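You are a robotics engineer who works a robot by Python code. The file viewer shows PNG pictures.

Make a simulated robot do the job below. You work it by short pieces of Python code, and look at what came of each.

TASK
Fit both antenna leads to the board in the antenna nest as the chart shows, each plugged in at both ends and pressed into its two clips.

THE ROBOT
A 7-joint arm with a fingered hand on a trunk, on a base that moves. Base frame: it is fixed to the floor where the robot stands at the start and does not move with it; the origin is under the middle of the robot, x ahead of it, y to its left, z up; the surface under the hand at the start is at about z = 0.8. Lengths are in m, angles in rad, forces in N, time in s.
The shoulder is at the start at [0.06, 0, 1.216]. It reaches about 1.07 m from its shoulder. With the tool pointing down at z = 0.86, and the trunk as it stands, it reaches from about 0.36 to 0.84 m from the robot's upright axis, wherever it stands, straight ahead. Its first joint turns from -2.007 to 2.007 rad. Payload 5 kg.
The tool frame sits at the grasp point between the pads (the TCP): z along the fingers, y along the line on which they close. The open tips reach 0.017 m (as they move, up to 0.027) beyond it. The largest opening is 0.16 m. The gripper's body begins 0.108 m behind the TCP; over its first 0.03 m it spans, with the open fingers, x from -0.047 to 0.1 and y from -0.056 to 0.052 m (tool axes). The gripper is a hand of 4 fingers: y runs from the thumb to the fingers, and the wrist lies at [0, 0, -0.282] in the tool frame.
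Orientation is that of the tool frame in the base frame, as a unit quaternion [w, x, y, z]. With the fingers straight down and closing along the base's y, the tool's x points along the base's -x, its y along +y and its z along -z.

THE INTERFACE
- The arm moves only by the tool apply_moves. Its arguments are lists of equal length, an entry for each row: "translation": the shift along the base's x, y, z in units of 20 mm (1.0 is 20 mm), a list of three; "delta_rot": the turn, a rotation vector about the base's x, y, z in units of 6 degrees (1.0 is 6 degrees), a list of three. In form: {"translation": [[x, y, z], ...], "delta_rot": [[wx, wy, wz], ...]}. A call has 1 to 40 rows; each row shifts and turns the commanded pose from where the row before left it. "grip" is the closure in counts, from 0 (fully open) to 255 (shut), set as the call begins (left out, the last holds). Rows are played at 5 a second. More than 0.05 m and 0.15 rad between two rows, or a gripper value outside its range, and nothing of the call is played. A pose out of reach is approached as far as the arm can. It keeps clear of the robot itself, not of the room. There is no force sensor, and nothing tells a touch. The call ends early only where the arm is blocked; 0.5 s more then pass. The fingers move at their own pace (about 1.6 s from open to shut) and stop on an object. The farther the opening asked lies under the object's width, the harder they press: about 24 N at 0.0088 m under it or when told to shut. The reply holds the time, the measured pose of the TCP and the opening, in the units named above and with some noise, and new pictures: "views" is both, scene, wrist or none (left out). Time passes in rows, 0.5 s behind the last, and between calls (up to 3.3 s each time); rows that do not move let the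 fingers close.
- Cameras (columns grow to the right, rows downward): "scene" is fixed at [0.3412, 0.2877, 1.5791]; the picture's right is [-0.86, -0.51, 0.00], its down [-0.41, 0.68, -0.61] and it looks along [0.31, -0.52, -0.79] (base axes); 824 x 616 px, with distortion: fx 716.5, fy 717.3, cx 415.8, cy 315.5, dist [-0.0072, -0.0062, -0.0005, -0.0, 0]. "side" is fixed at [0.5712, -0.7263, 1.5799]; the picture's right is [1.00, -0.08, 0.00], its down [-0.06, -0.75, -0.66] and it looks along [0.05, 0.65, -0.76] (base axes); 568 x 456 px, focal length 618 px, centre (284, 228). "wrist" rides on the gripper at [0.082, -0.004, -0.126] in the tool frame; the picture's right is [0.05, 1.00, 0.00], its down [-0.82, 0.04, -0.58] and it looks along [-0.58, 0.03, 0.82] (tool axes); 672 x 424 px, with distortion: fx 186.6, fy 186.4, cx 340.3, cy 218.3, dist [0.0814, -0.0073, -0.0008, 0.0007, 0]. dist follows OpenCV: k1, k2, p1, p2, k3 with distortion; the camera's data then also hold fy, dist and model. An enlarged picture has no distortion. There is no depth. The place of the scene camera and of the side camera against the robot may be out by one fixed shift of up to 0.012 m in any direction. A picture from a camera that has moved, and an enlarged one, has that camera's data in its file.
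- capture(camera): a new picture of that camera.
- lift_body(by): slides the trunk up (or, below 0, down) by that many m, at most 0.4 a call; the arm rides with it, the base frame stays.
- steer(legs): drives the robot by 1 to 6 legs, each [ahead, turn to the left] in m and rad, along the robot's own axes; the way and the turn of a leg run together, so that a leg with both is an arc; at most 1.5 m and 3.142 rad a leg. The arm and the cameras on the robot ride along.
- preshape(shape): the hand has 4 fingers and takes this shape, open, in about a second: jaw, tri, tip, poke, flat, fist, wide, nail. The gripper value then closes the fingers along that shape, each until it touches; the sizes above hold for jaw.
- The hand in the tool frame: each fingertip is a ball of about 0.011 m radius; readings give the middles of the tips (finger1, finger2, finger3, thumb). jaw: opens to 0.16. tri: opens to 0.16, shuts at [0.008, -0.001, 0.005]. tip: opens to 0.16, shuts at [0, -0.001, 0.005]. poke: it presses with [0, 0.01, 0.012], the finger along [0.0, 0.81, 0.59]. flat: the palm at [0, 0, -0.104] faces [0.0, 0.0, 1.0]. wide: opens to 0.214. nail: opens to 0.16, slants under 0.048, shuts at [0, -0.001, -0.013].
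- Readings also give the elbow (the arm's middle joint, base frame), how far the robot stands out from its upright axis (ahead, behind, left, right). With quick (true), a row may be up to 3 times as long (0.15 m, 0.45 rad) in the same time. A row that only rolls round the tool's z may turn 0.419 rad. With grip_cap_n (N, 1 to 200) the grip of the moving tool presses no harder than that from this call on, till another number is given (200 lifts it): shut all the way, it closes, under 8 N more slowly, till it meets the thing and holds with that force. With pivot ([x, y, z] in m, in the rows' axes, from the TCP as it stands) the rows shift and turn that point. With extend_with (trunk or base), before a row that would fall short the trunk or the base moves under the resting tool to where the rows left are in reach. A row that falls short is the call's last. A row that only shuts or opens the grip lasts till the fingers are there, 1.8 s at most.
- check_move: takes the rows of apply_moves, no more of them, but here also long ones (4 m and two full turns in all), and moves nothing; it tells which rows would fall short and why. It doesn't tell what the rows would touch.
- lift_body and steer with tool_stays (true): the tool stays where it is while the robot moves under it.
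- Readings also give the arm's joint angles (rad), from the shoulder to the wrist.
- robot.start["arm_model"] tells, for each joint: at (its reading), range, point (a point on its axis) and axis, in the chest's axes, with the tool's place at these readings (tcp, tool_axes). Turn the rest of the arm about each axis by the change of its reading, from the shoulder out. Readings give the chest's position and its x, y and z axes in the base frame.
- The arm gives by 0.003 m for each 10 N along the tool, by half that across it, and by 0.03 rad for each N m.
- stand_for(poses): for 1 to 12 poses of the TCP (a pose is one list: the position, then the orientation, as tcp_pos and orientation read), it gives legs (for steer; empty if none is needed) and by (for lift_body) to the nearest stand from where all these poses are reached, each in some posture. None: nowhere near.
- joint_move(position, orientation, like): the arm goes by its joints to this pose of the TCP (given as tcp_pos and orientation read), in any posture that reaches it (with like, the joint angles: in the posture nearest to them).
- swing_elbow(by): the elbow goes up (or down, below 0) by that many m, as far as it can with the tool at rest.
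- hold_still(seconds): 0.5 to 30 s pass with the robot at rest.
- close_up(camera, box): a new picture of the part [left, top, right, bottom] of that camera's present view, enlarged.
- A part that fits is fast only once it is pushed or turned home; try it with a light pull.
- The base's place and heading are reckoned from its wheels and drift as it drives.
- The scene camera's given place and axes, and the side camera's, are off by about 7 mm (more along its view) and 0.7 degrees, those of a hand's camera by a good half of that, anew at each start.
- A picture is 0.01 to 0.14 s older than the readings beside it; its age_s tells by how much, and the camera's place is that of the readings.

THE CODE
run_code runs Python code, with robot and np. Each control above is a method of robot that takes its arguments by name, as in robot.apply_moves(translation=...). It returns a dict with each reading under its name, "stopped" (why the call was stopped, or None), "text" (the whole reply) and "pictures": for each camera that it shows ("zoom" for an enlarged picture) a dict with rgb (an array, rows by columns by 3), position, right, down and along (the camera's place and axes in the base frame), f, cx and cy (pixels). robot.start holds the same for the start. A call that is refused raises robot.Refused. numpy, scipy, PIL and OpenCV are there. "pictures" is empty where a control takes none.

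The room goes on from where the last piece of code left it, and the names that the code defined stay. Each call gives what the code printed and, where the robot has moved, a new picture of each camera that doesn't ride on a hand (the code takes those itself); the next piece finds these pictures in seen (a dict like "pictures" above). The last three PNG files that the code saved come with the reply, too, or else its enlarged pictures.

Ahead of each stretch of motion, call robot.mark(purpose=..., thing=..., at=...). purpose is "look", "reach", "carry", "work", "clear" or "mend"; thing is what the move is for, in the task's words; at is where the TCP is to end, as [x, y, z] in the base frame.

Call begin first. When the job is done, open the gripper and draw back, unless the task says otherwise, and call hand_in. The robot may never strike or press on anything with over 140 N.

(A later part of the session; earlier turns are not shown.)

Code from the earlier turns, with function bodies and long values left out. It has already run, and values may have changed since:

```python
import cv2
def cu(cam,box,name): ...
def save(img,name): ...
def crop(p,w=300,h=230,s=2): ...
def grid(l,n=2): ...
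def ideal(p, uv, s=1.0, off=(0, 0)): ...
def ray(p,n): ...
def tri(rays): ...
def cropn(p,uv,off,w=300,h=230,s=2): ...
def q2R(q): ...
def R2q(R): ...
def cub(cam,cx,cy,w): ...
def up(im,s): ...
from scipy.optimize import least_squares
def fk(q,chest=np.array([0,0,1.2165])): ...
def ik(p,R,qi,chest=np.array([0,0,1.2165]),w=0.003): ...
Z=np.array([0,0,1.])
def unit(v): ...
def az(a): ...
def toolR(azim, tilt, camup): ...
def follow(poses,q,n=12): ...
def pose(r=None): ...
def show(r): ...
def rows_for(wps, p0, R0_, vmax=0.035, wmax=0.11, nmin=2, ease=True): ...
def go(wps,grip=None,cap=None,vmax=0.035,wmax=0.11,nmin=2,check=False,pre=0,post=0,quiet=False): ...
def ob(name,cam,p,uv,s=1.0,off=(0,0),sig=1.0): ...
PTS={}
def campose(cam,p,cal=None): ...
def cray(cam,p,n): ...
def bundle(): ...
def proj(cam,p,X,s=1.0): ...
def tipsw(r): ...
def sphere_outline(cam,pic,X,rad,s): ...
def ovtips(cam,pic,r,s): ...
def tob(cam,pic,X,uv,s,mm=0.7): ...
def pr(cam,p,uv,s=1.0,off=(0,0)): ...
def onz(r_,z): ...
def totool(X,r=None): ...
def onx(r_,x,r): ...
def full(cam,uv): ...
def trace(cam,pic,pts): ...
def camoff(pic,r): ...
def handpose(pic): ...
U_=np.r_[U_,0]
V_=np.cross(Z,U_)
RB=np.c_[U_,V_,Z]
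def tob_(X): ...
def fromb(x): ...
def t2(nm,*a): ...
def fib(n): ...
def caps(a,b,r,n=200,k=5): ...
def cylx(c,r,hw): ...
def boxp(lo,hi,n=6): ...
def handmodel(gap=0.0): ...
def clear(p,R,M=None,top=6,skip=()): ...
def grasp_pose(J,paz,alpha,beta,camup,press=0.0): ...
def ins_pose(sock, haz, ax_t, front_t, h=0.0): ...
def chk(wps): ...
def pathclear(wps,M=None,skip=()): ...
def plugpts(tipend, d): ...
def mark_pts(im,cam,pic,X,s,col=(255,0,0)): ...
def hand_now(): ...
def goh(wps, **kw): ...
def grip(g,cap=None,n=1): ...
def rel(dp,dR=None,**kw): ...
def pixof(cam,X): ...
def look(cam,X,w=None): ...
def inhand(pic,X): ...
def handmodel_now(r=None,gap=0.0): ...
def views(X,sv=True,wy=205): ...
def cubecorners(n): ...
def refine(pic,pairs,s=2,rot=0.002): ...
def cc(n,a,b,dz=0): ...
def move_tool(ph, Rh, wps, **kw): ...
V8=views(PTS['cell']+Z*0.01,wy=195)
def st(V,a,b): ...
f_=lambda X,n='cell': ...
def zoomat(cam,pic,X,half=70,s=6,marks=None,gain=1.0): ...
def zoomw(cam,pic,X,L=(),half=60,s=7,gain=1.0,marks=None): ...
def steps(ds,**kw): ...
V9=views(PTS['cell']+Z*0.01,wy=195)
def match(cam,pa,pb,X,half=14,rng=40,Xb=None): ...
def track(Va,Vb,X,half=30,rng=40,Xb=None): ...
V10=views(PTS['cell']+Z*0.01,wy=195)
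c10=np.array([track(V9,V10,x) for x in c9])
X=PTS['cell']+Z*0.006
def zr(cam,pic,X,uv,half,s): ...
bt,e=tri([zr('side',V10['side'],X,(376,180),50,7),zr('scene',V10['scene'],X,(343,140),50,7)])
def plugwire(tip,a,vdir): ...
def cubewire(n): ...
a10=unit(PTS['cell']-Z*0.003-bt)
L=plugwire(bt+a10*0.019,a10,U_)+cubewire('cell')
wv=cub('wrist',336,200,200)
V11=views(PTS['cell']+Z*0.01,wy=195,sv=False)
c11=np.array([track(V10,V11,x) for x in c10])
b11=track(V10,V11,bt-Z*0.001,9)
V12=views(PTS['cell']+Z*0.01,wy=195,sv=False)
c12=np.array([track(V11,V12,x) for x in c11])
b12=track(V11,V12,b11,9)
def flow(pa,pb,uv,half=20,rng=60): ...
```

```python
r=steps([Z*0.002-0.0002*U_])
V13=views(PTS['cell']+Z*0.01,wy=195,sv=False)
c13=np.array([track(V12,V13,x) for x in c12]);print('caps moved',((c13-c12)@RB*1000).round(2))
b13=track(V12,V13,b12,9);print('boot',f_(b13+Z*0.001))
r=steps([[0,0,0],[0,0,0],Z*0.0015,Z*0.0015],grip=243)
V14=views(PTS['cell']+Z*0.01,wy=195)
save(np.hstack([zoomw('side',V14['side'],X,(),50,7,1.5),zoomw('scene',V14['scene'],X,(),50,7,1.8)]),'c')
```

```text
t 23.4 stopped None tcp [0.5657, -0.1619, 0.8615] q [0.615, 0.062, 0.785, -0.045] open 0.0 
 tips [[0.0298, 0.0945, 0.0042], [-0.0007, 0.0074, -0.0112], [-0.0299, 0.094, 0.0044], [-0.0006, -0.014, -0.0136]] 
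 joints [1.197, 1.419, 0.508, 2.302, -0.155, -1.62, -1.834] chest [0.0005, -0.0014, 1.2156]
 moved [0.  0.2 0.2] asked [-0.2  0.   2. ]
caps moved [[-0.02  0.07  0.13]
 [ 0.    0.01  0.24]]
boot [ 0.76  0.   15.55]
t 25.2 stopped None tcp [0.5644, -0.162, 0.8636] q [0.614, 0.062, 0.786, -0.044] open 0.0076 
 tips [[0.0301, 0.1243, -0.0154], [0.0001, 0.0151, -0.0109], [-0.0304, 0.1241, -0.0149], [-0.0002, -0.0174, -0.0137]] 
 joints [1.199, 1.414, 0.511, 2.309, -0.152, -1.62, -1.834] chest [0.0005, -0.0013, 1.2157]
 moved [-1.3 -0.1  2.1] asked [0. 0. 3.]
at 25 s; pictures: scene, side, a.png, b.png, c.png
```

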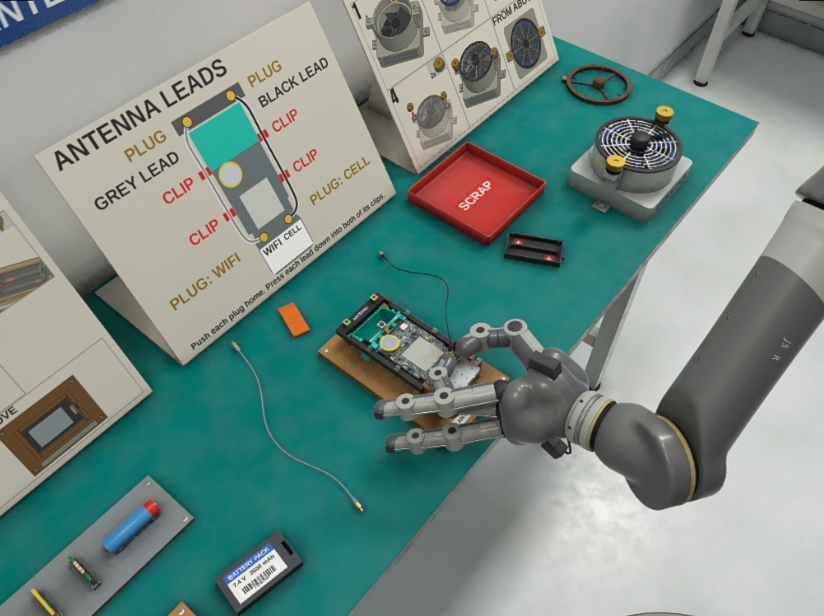

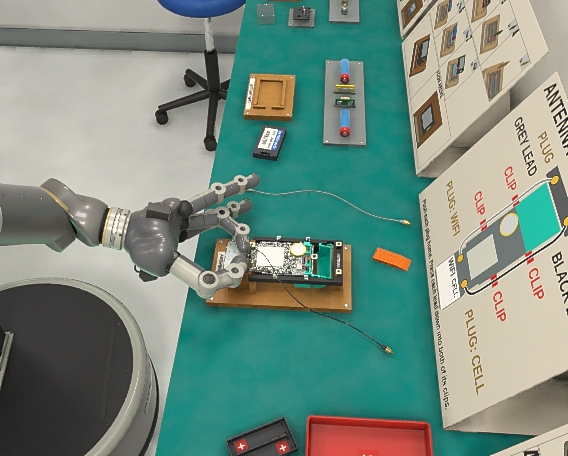

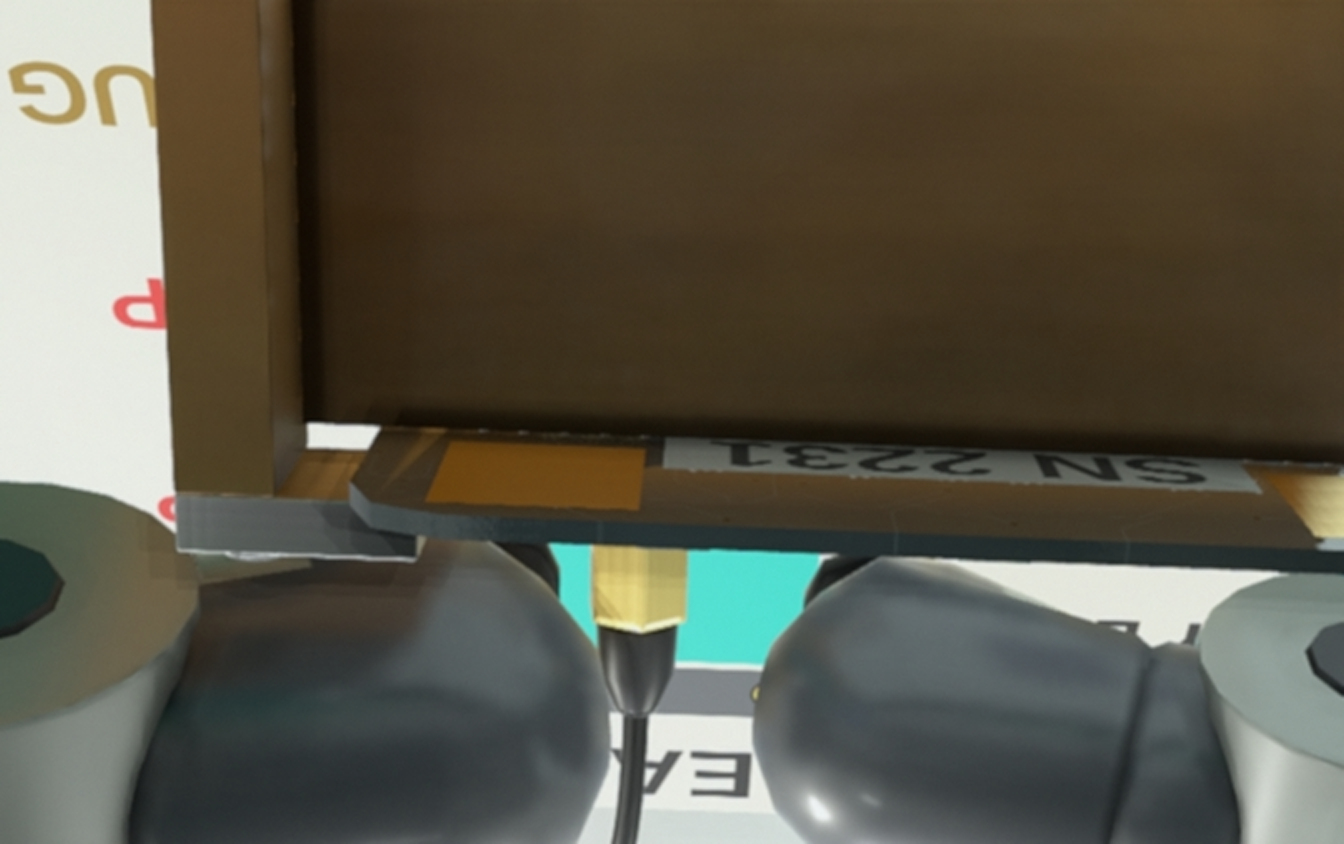

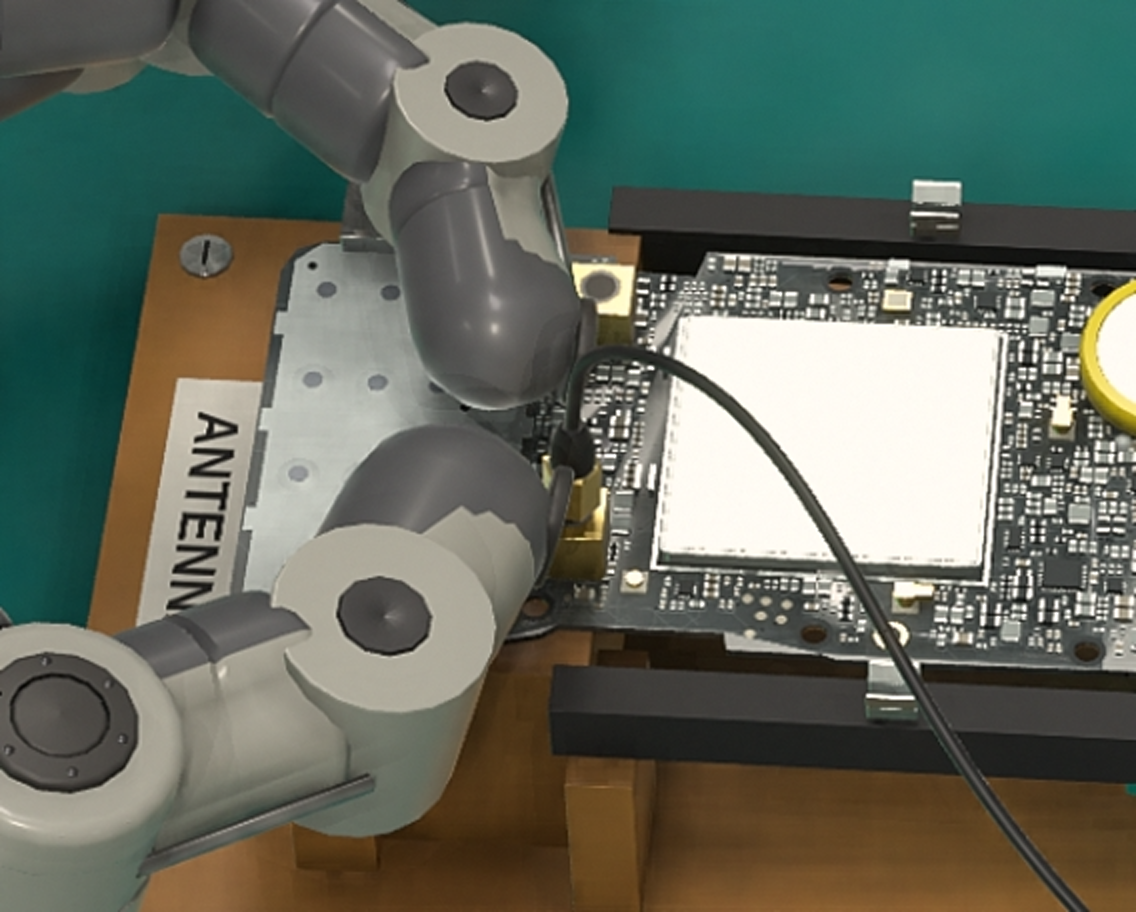

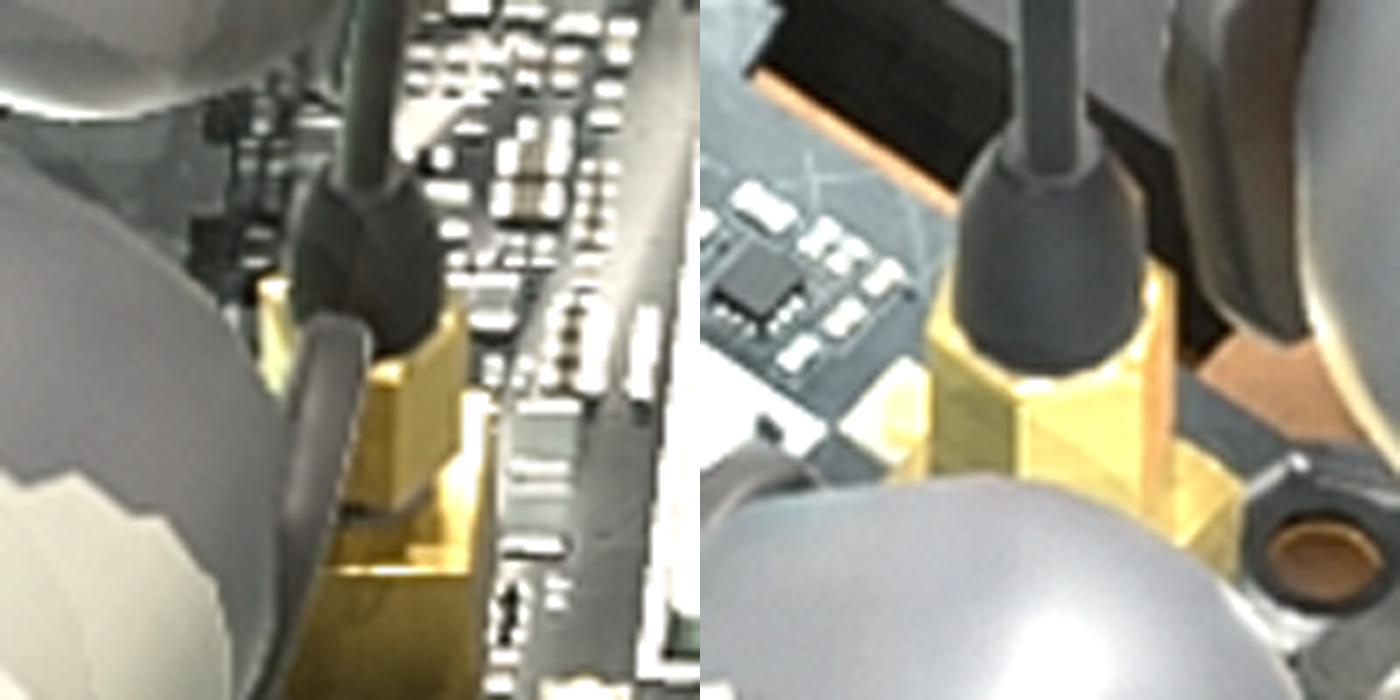

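```python
c14=np.array([track(V13,V14,x,Xb=x+d) for x,d in zip(c13,(-0.003*V_+Z*0.002,0.007*V_+Z*0.002))]);print('caps moved',((c14-c13)@RB*1000).round(2))
b14=track(V13,V14,b13,9);print('boot',f_(b14+Z*0.001))
r=steps([0.0011*U_-0.0005*V_+Z*0.0006])
r=grip(255,15)
V15=views(PTS['cell']+Z*0.01,wy=195,sv=False)
c15=np.array([track(V13,V15,x) for x in c13]);print('caps vs 13',((c15-c13)@RB*1000).round(2))
b15=track(V14,V15,b14,9);print('boot',f_(b15+Z*0.001))
save(np.hstack([zoomw('side',V15['side'],X,(),50,7,1.5),zoomw('scene',V15['scene'],X,(),50,7,1.8)]),'c')
```

```text
caps moved [[-0.72 -2.48  2.35]
 [-1.54  7.8   2.79]]
boot [ 0.79  0.34 14.99]
t 25.6 stopped None tcp [0.5668, -0.1634, 0.8647] q [0.613, 0.061, 0.786, -0.043] open 0.0076 
 tips [[0.0301, 0.1243, -0.0154], [0.0001, 0.0151, -0.0109], [-0.0304, 0.1241, -0.0149], [-0.0002, -0.0174, -0.0137]] 
 joints [1.199, 1.41, 0.511, 2.309, -0.152, -1.616, -1.833] chest [0.0005, -0.0013, 1.2157]
 moved [ 2.4 -1.4  1.1] asked [ 1.  -0.6  0.6]
t 26.5 stopped None tcp [0.5669, -0.1637, 0.8645] q [0.613, 0.061, 0.786, -0.043] open 0.0002 
 tips [[0.0298, 0.12, -0.0102], [-0.0006, 0.0092, -0.0118], [-0.0298, 0.1199, -0.0106], [0.0003, -0.0128, -0.0142]] 
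 joints [1.199, 1.41, 0.511, 2.309, -0.152, -1.616, -1.833] chest [0.0005, -0.0014, 1.2157]
caps vs 13 [[ 0.27 -0.15  3.34]
 [-0.15  0.71  3.55]]
boot [ 0.58  0.22 15.  ]
at 27 s; pictures: scene, side, c.png
```

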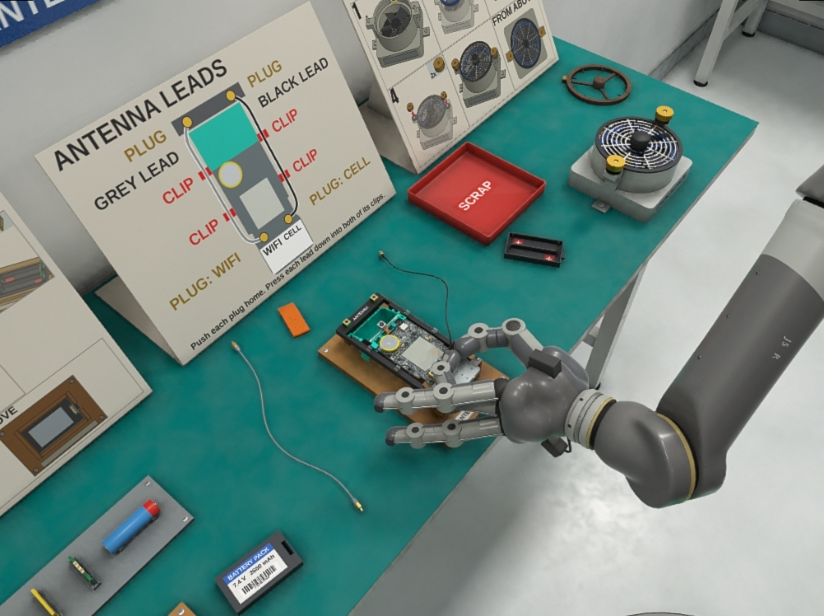

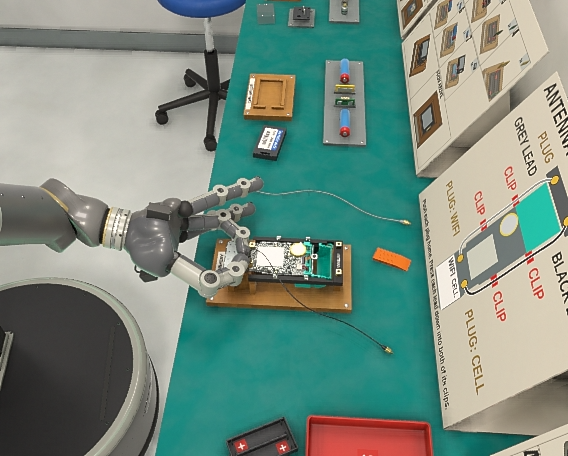

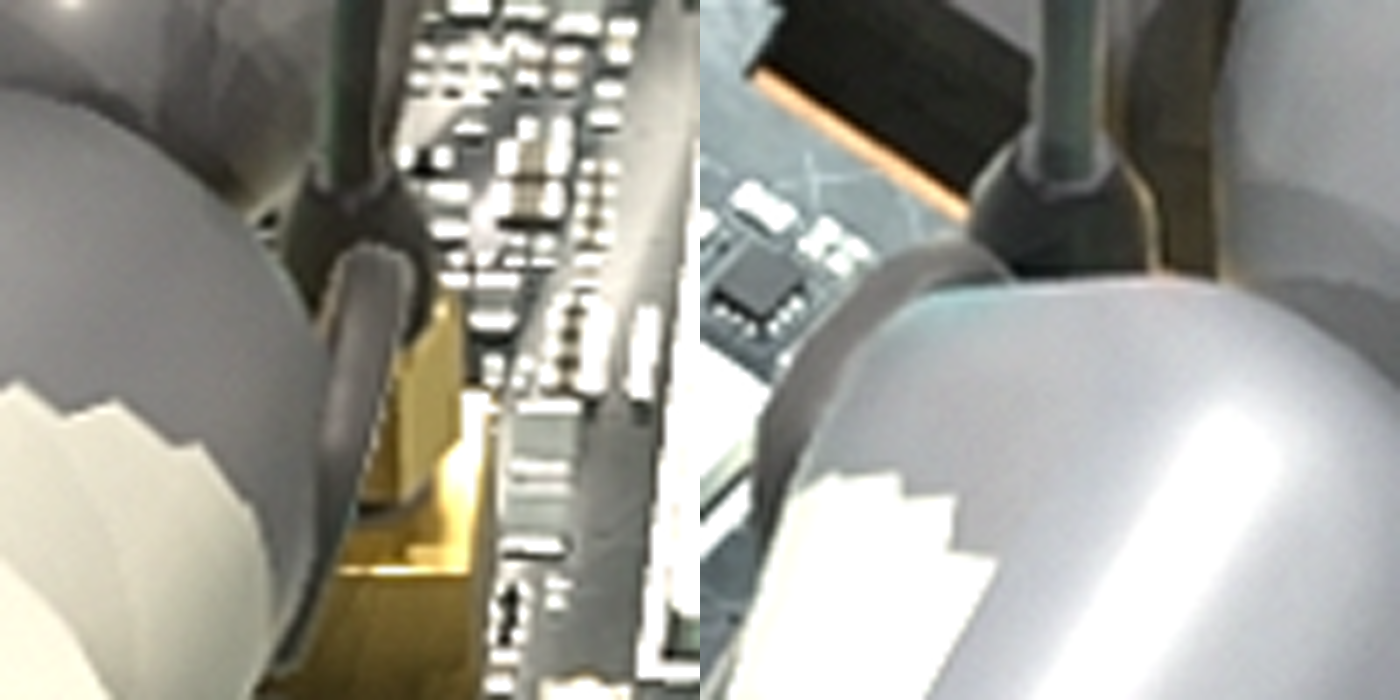

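```python
def bootxy(V,X,a,b,half=50,s=7): 
    Y,e=tri([zr('side',V['side'],X,a,half,s),zr('scene',V['scene'],X,b,half,s)]);return Y
print('boot',f_(bootxy(V15,X,(355,180),(367,165))))
r=steps([-Z*0.001,-Z*0.001,-Z*0.001])
V16=views(PTS['cell']+Z*0.01,wy=195,sv=False)
c16=np.array([track(V15,V16,x) for x in c15]);print('caps',((c16-c15)@RB*1000).round(2))
b16=track(V15,V16,b15,9);print('boot moved',((b16-b15)@RB*1000).round(2))
save(np.hstack([zoomw('side',V16['side'],X,(),50,7,1.5),zoomw('scene',V16['scene'],X,(),50,7,1.8)]),'c')
```

```text
boot [ 0.16  0.17 15.21]
t 27.7 stopped None tcp [0.5658, -0.1628, 0.8631] q [0.614, 0.06, 0.786, -0.043] open 0.0002 
 tips [[0.0297, 0.0951, 0.0037], [-0.0001, 0.0079, -0.0115], [-0.0296, 0.0984, 0.0025], [0.0002, -0.0126, -0.0126]] 
 joints [1.197, 1.415, 0.508, 2.302, -0.157, -1.618, -1.831] chest [0.0001, -0.0013, 1.2157]
 moved [-1.1  0.9 -1.4] asked [ 0.  0. -3.]
caps [[-0.28 -0.01 -1.81]
 [-0.16 -0.29 -1.93]]
boot moved [-0.17 -0.23 -1.85]
at 28 s; pictures: scene, side, c.png
```

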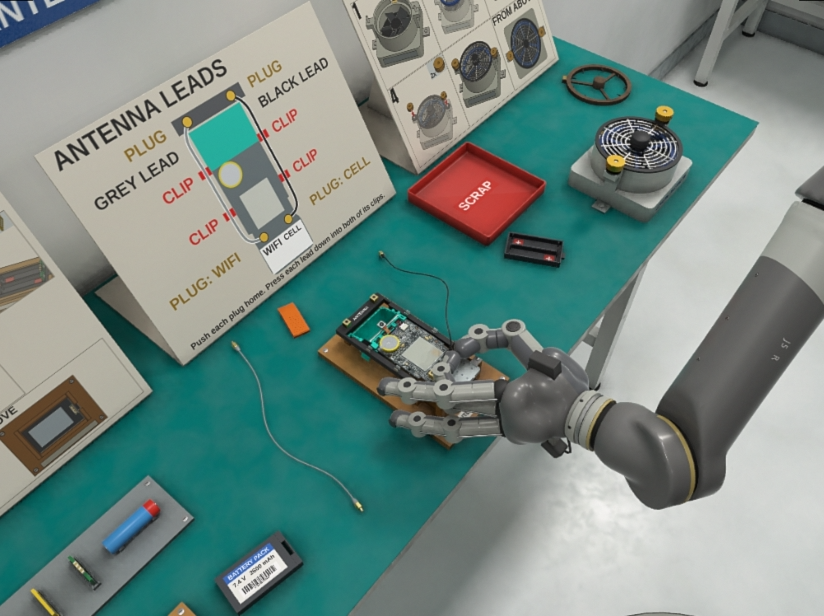

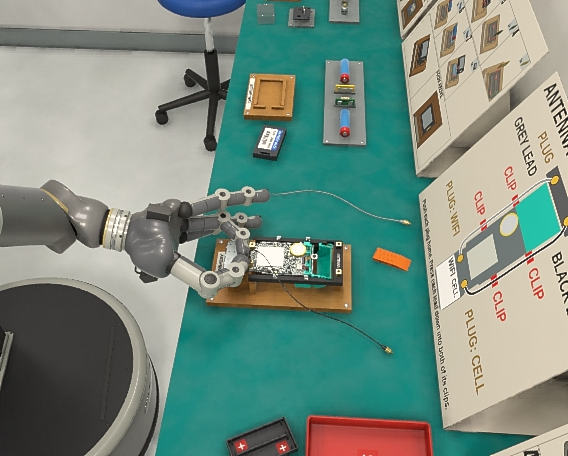

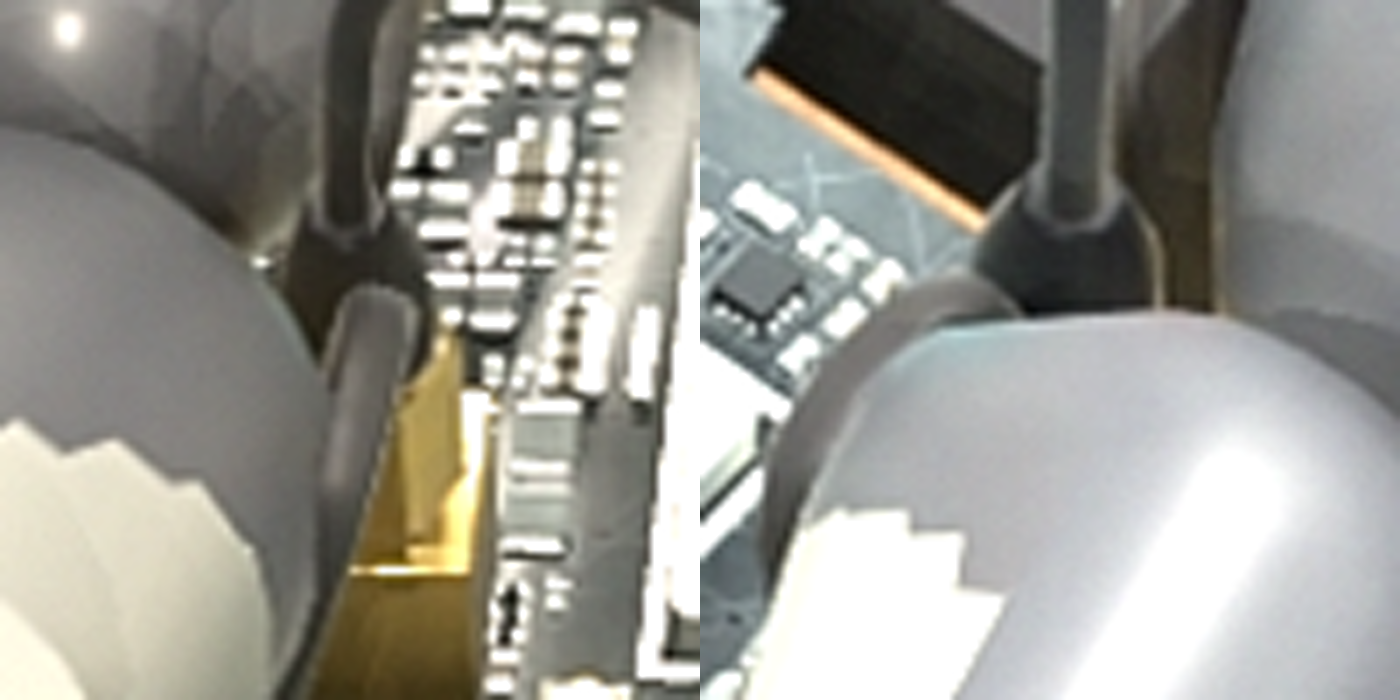

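```python
r=steps([-Z*0.0008,-Z*0.0008])
V17=views(PTS['cell']+Z*0.01,wy=195,sv=False)
c17=np.array([track(V16,V17,x) for x in c16]);print('caps',((c17-c16)@RB*1000).round(2))
b17=track(V16,V17,b16,9);print('boot moved',((b17-b16)@RB*1000).round(2))
if (b17-b16)[2]>-0.0004:
    robot.mark(purpose='work',thing='light pull on the CELL plug',at=(pose()[0]+Z*0.003).round(4).tolist())
    r=steps([Z*0.0015,Z*0.001,Z*0.001,Z*0.001,Z*0.0005],grip=255,grip_cap_n=2)
    V18=views(PTS['cell']+Z*0.01,wy=195,sv=False)
    c18=np.array([track(V17,V18,x) for x in c17]);print('caps',((c18-c17)@RB*1000).round(2))
    b18=track(V17,V18,b17,9);print('boot moved',((b18-b17)@RB*1000).round(2))
    save(np.vstack([np.hstack([zoomw('side',V['side'],X,(),50,7,1.5),zoomw('scene',V['scene'],X,(),50,7,1.8)]) for V in (V17,V18)]),'c')
```

```text
t 28.3 stopped None tcp [0.5659, -0.1628, 0.8629] q [0.615, 0.06, 0.785, -0.044] open 0.0002 
 tips [[0.0304, 0.0947, 0.005], [-0.0001, 0.0079, -0.0115], [-0.0306, 0.0955, 0.0039], [0.0002, -0.0126, -0.0126]] 
 joints [1.197, 1.417, 0.508, 2.3, -0.157, -1.62, -1.831] chest [-0.0003, -0.0012, 1.2158]
 moved [ 0.1  0.  -0.2] asked [ 0.   0.  -1.6]
caps [[ 0.11 -0.04 -0.19]
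 [ 0.15  0.05 -0.31]]
boot moved [ 0.02 -0.   -0.04]
t 30.0 stopped None tcp [0.567, -0.1641, 0.8649] q [0.613, 0.06, 0.786, -0.043] open 0.0002 
 tips [[0.0302, 0.1128, -0.0044], [0.0002, 0.0088, -0.011], [-0.0297, 0.1129, -0.0057], [-0.0001, -0.0137, -0.0142]] 
 joints [1.197, 1.407, 0.511, 2.307, -0.152, -1.614, -1.829] chest [0.0005, -0.0014, 1.2157]
 moved [ 1.1 -1.3  2. ] asked [0. 0. 5.]
caps [[ 0.98 -0.45  2.85]
 [ 0.98 -0.14  3.06]]
  weak track [0.0036 0.0036] [0.61, 0.55]
boot moved [-1.85 -4.65 -0.87]
at 30 s; pictures: scene, side, c.png
```

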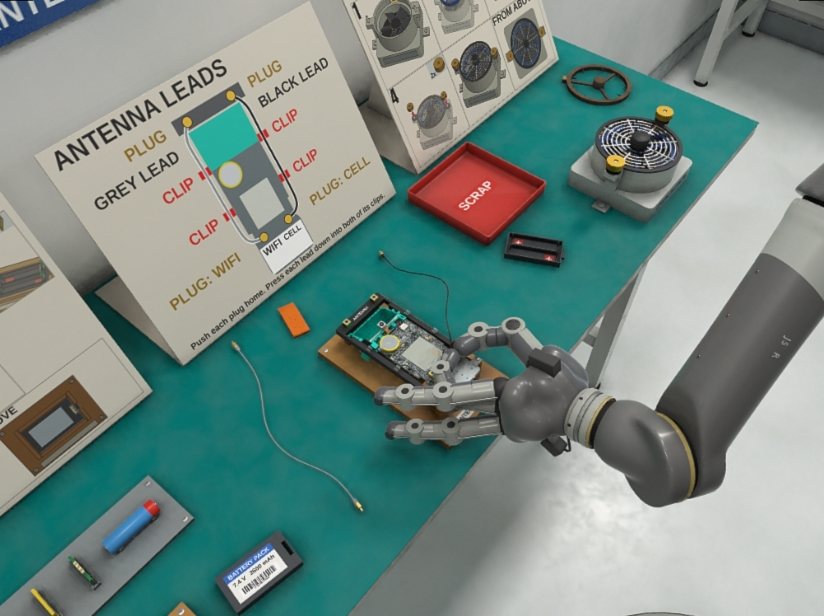

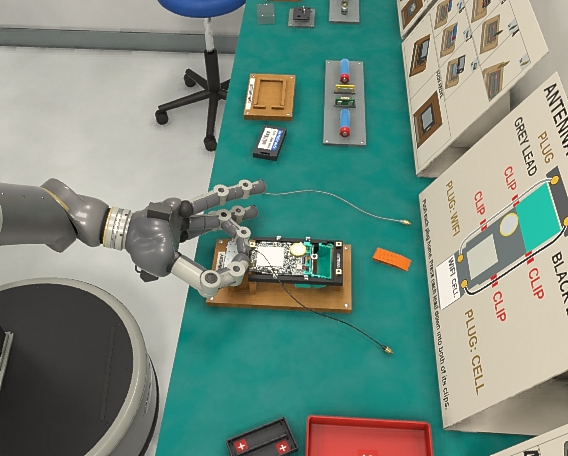

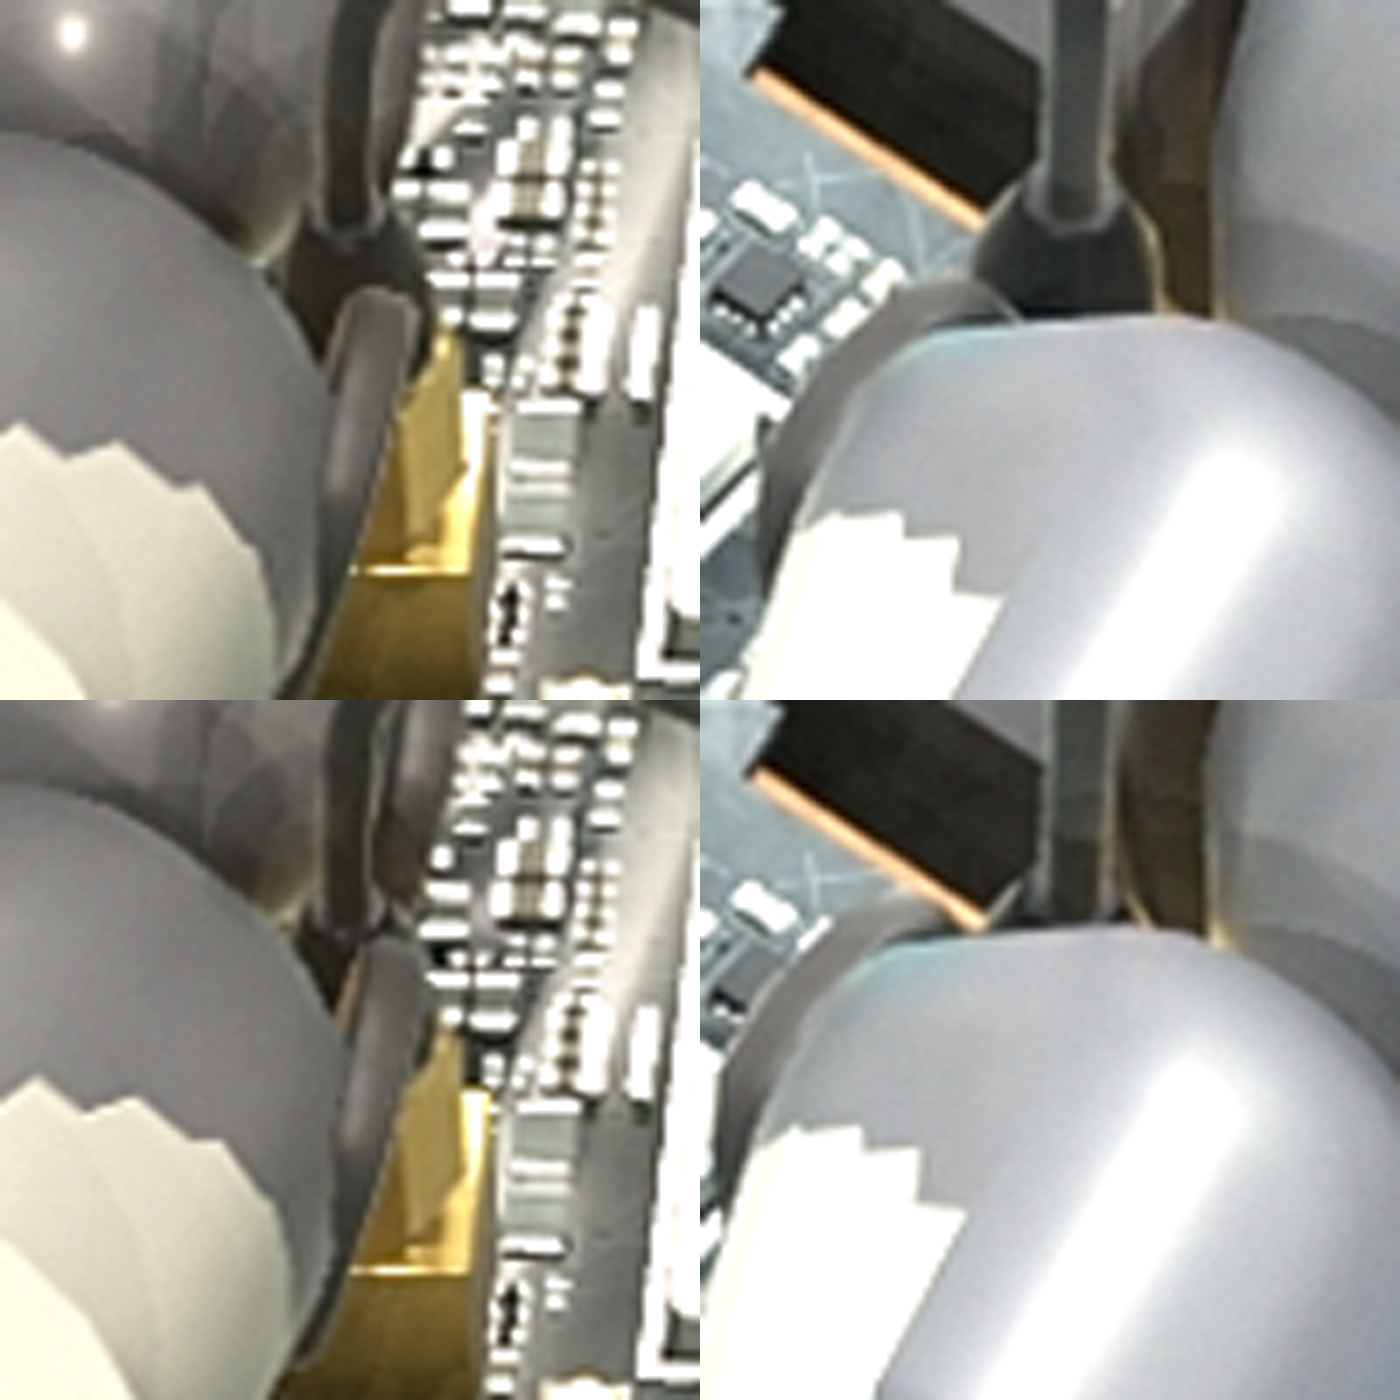

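```python
E={'side':cub('side',385,347,90),'scene':cub('scene',385,258,130)}
save(np.hstack([up(E['side']['rgb'][:450],2)[:,200:936],up(E['scene']['rgb'][81:531],2)[:,450:1200]]),'a')
F={'side':cub('side',320,300,200),'scene':cub('scene',430,305,220)}
save(up(F['side']['rgb'],2),'b');save(up(F['scene']['rgb'],1.5),'c')
```

```text
at 30 s; pictures: a.png, b.png, c.png
```

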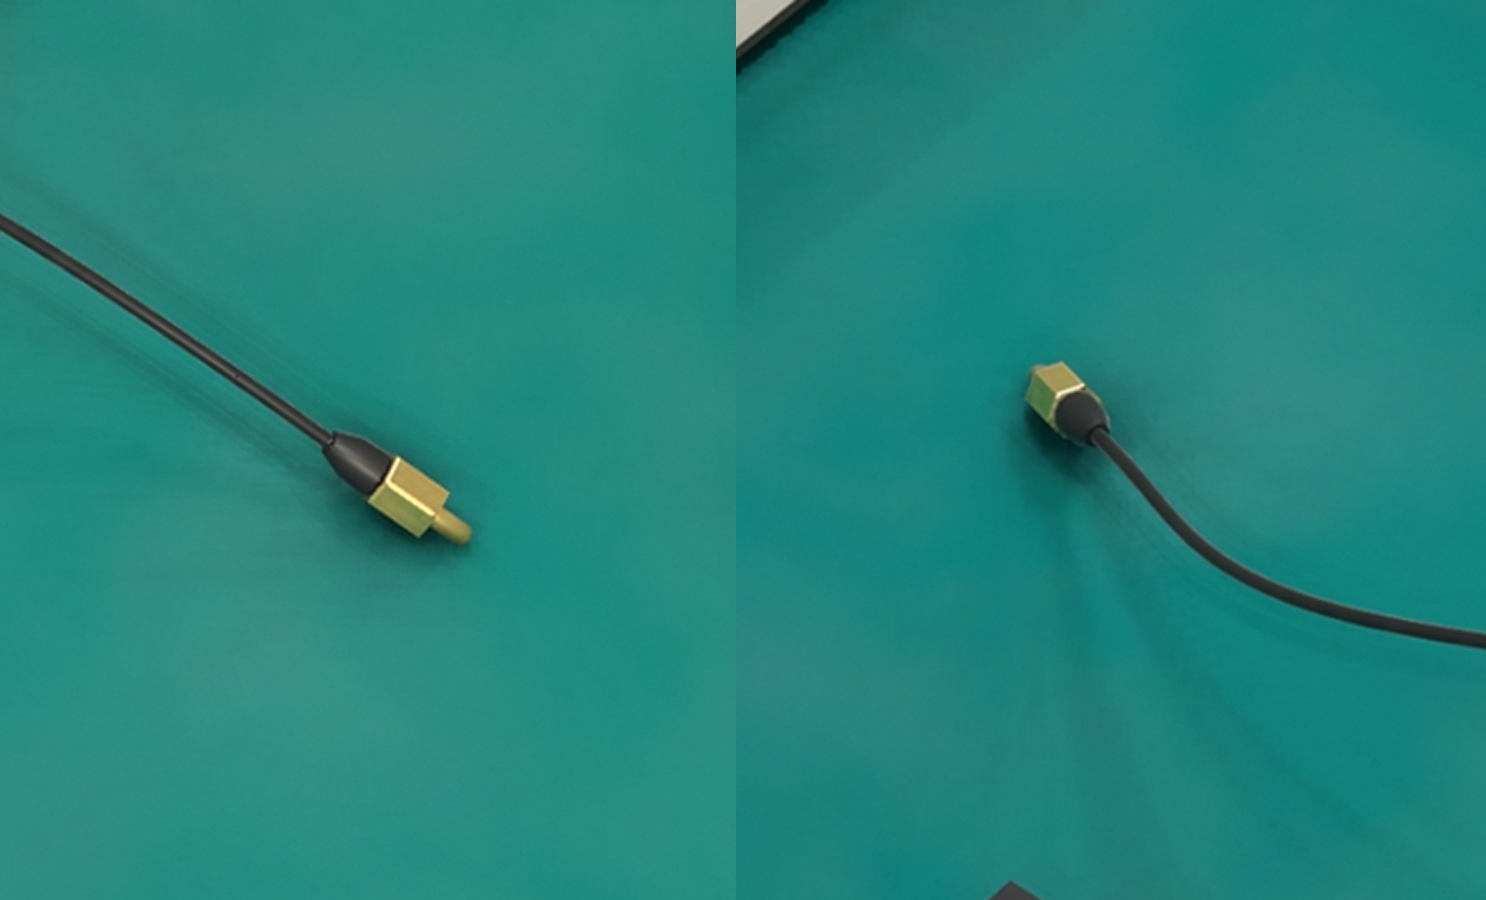

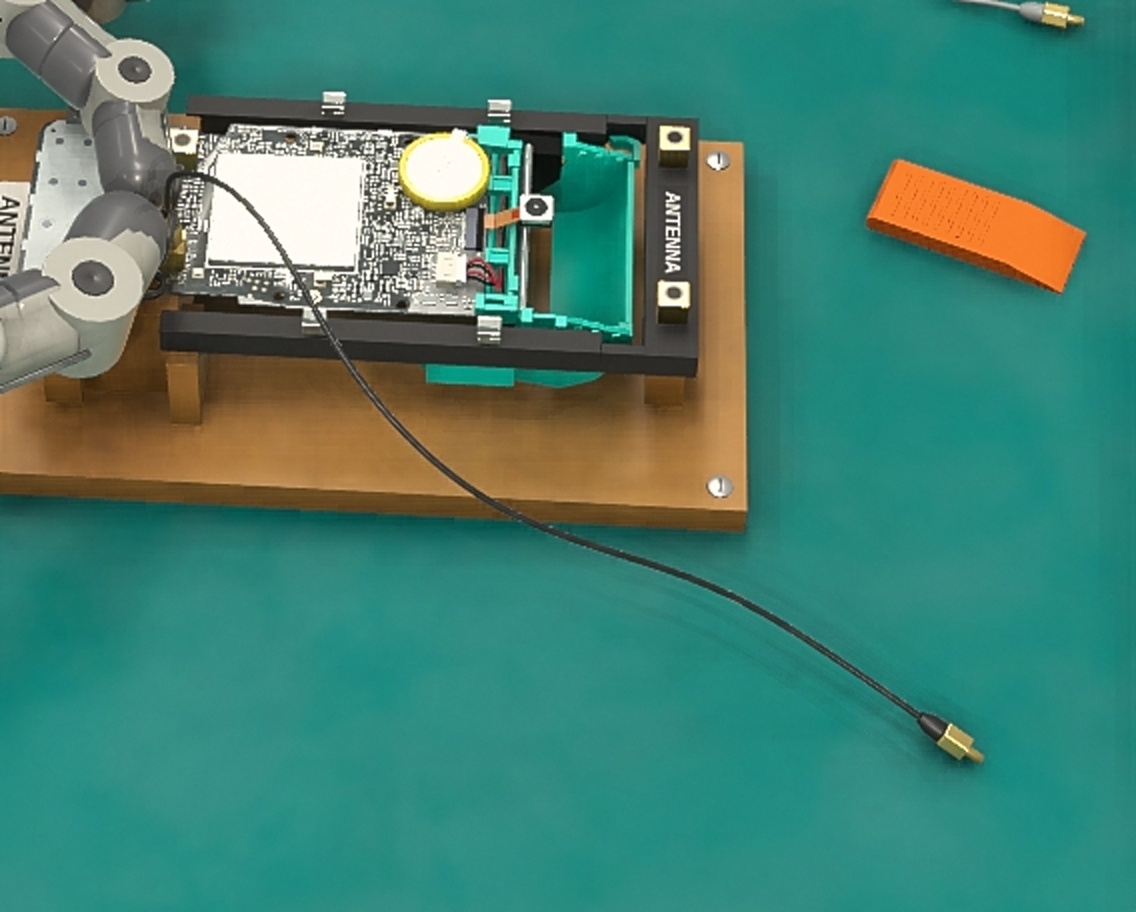

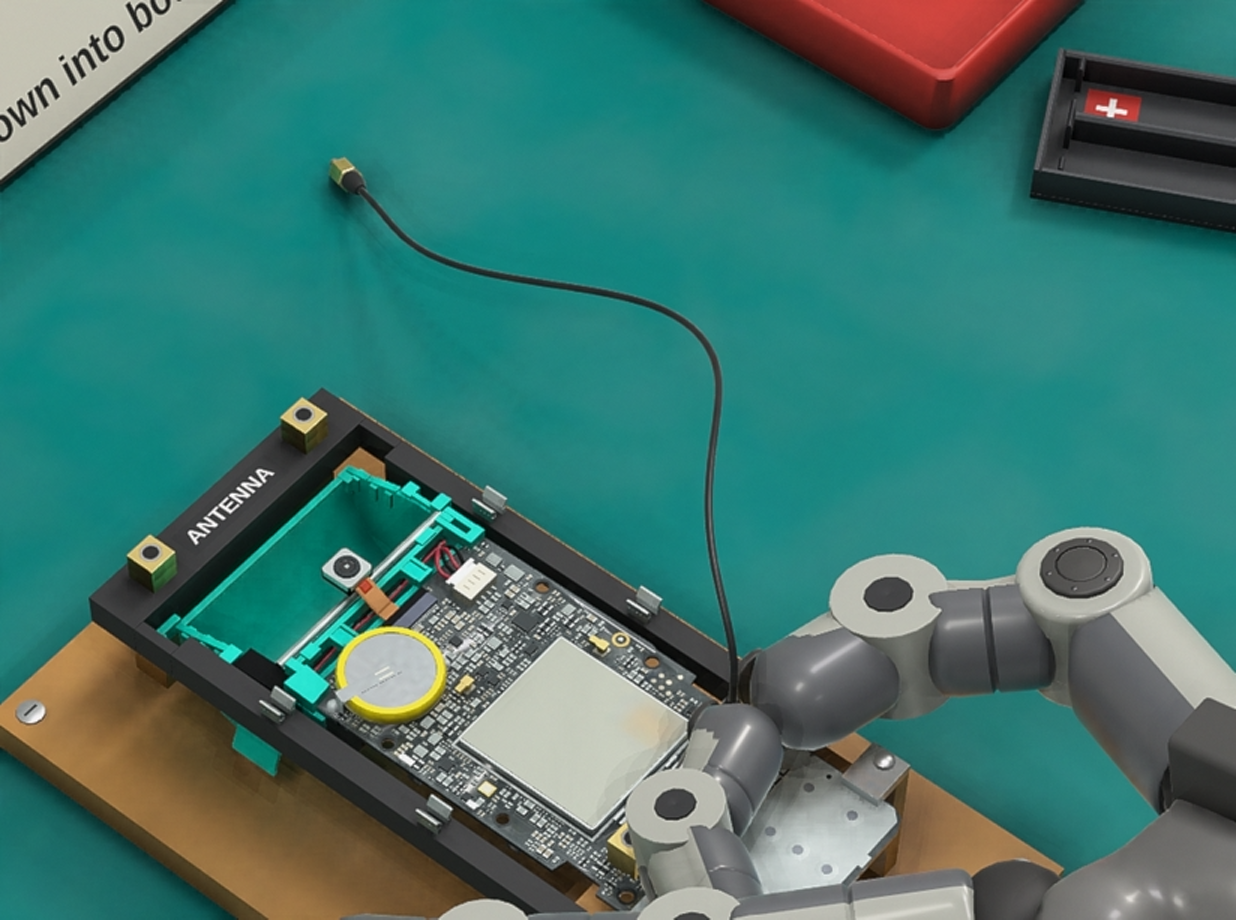

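```python
from scipy.interpolate import splprep,splev
bootA,e1=tri([pr('side',E['side'],(528,441),2),pr('scene',E['scene'],(813,596),2)])
tipA,e2=tri([pr('side',E['side'],(669,538),2),pr('scene',E['scene'],(746,531),2)])
print(bootA,tipA,e1,e2,np.linalg.norm(tipA-bootA));aA=unit(tipA-bootA);print('az',np.degrees(np.arctan2(aA[1],aA[0])),'pitch',np.degrees(np.arcsin(aA[2])),tob_(bootA))
def resample(P,n):
    P=np.array(P,float);tck,u=splprep(P.T,s=0,k=min(3,len(P)-1));Q=np.array(splev(np.linspace(0,1,2000),tck)).T
    s=np.r_[0,np.cumsum(np.linalg.norm(np.diff(Q,axis=0),axis=1))]
    return np.array([np.interp(np.linspace(0,s[-1],n),s,Q[:,i]) for i in range(Q.shape[1])]).T,s[-1]
def cable3d(views_,init,nc=14,ends=(True,True)):
    # views_: list of (cam,pic,s,polyline); init: rough 3d points
    from scipy.spatial import cKDTree
    C0,_=resample(init,nc);tg=[resample(v[3],300)[0] for v in views_]
    def curve(x):
        C=x.reshape(-1,3);tck,u=splprep(C.T,u=np.linspace(0,1,nc),s=0);return np.array(splev(np.linspace(0,1,600),tck)).T
    def f(x):
        Q=curve(x);res=[]
        for v,t in zip(views_,tg):
            m=proj(v[0],v[1],Q,v[2]);d,i=cKDTree(m).query(t[::5]);i=np.clip(i,1,598);tn=m[i+1]-m[i-1];tn/=np.linalg.norm(tn,axis=1)[:,None]+1e-9
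            dv=t[::5]-m[i];res+=list((dv[:,0]*tn[:,1]-dv[:,1]*tn[:,0])/2)
        C=x.reshape(-1,3);l=np.linalg.norm(np.diff(C,axis=0),axis=1);res+=list(np.diff(l)/0.001)
        res+=list(np.diff(C,3,axis=0).ravel()/0.004)
        if ends[0]: res+=list((C[0]-C0[0])/0.0002)
        if ends[1]: res+=list((C[-1]-C0[-1])/0.0002)
        return np.array(res)
    s=least_squares(f,C0.ravel(),x_scale=0.002,max_nfev=60);Q,L=resample(curve(s.x)[::10].tolist()+[curve(s.x)[-1].tolist()],101)
    print('cable length %.4f rms %.2f'%(L,np.sqrt(np.mean(s.fun**2))));return Q,L
ps=[(170,200),(173,178),(190,174),(215,183),(245,207),(280,255),(315,310),(350,367),(395,424),(450,475),(510,513),(570,538),(630,558),(700,581),(760,611),(840,662),(920,717)]
pc=[(733,700),(731,650),(720,590),(709,520),(712,450),(718,390),(709,345),(680,315),(630,298),(560,286),(490,272),(440,258),(400,232),(361,190)]
init=[PTS['cell']+Z*0.0135,PTS['cell']+[0.012,-0.012,0.045],[0.61,-0.21,0.89],[0.66,-0.25,0.845],[0.70,-0.27,0.825],bootA]
Qb,Lb=cable3d([('side',F['side'],2,ps),('scene',F['scene'],1.5,pc)],init)
print((tob_(Qb[::6])*1000).round(0))
```

```text
[ 0.7429 -0.2927  0.8088] [ 0.7582 -0.3022  0.8021] [1.701020948746902e-05, 1.7010209487232267e-05] [0.00026247948860587335, 0.00026247948860623883] 0.01923605117580429
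az -31.93587702775934 pitch -20.44852143248684 [ 0.0642 -0.1188  0.8088]
cable length 0.2697 rms 0.33
[[-131.  -17.  869.]
 [-128.  -18.  884.]
 [-118.  -27.  893.]
 [-107.  -38.  895.]
 [ -97.  -51.  893.]
 [ -89.  -65.  890.]
 [ -80.  -77.  885.]
 [ -69.  -87.  879.]
 [ -57.  -94.  871.]
 [ -44.  -98.  862.]
 [ -30.  -99.  854.]
 [ -15.  -99.  847.]
 [  -1.  -99.  840.]
 [  14. -100.  832.]
 [  27. -103.  824.]
 [  41. -108.  818.]
 [  55. -114.  812.]]
at 30 s; pictures: none, as the robot has not moved
```

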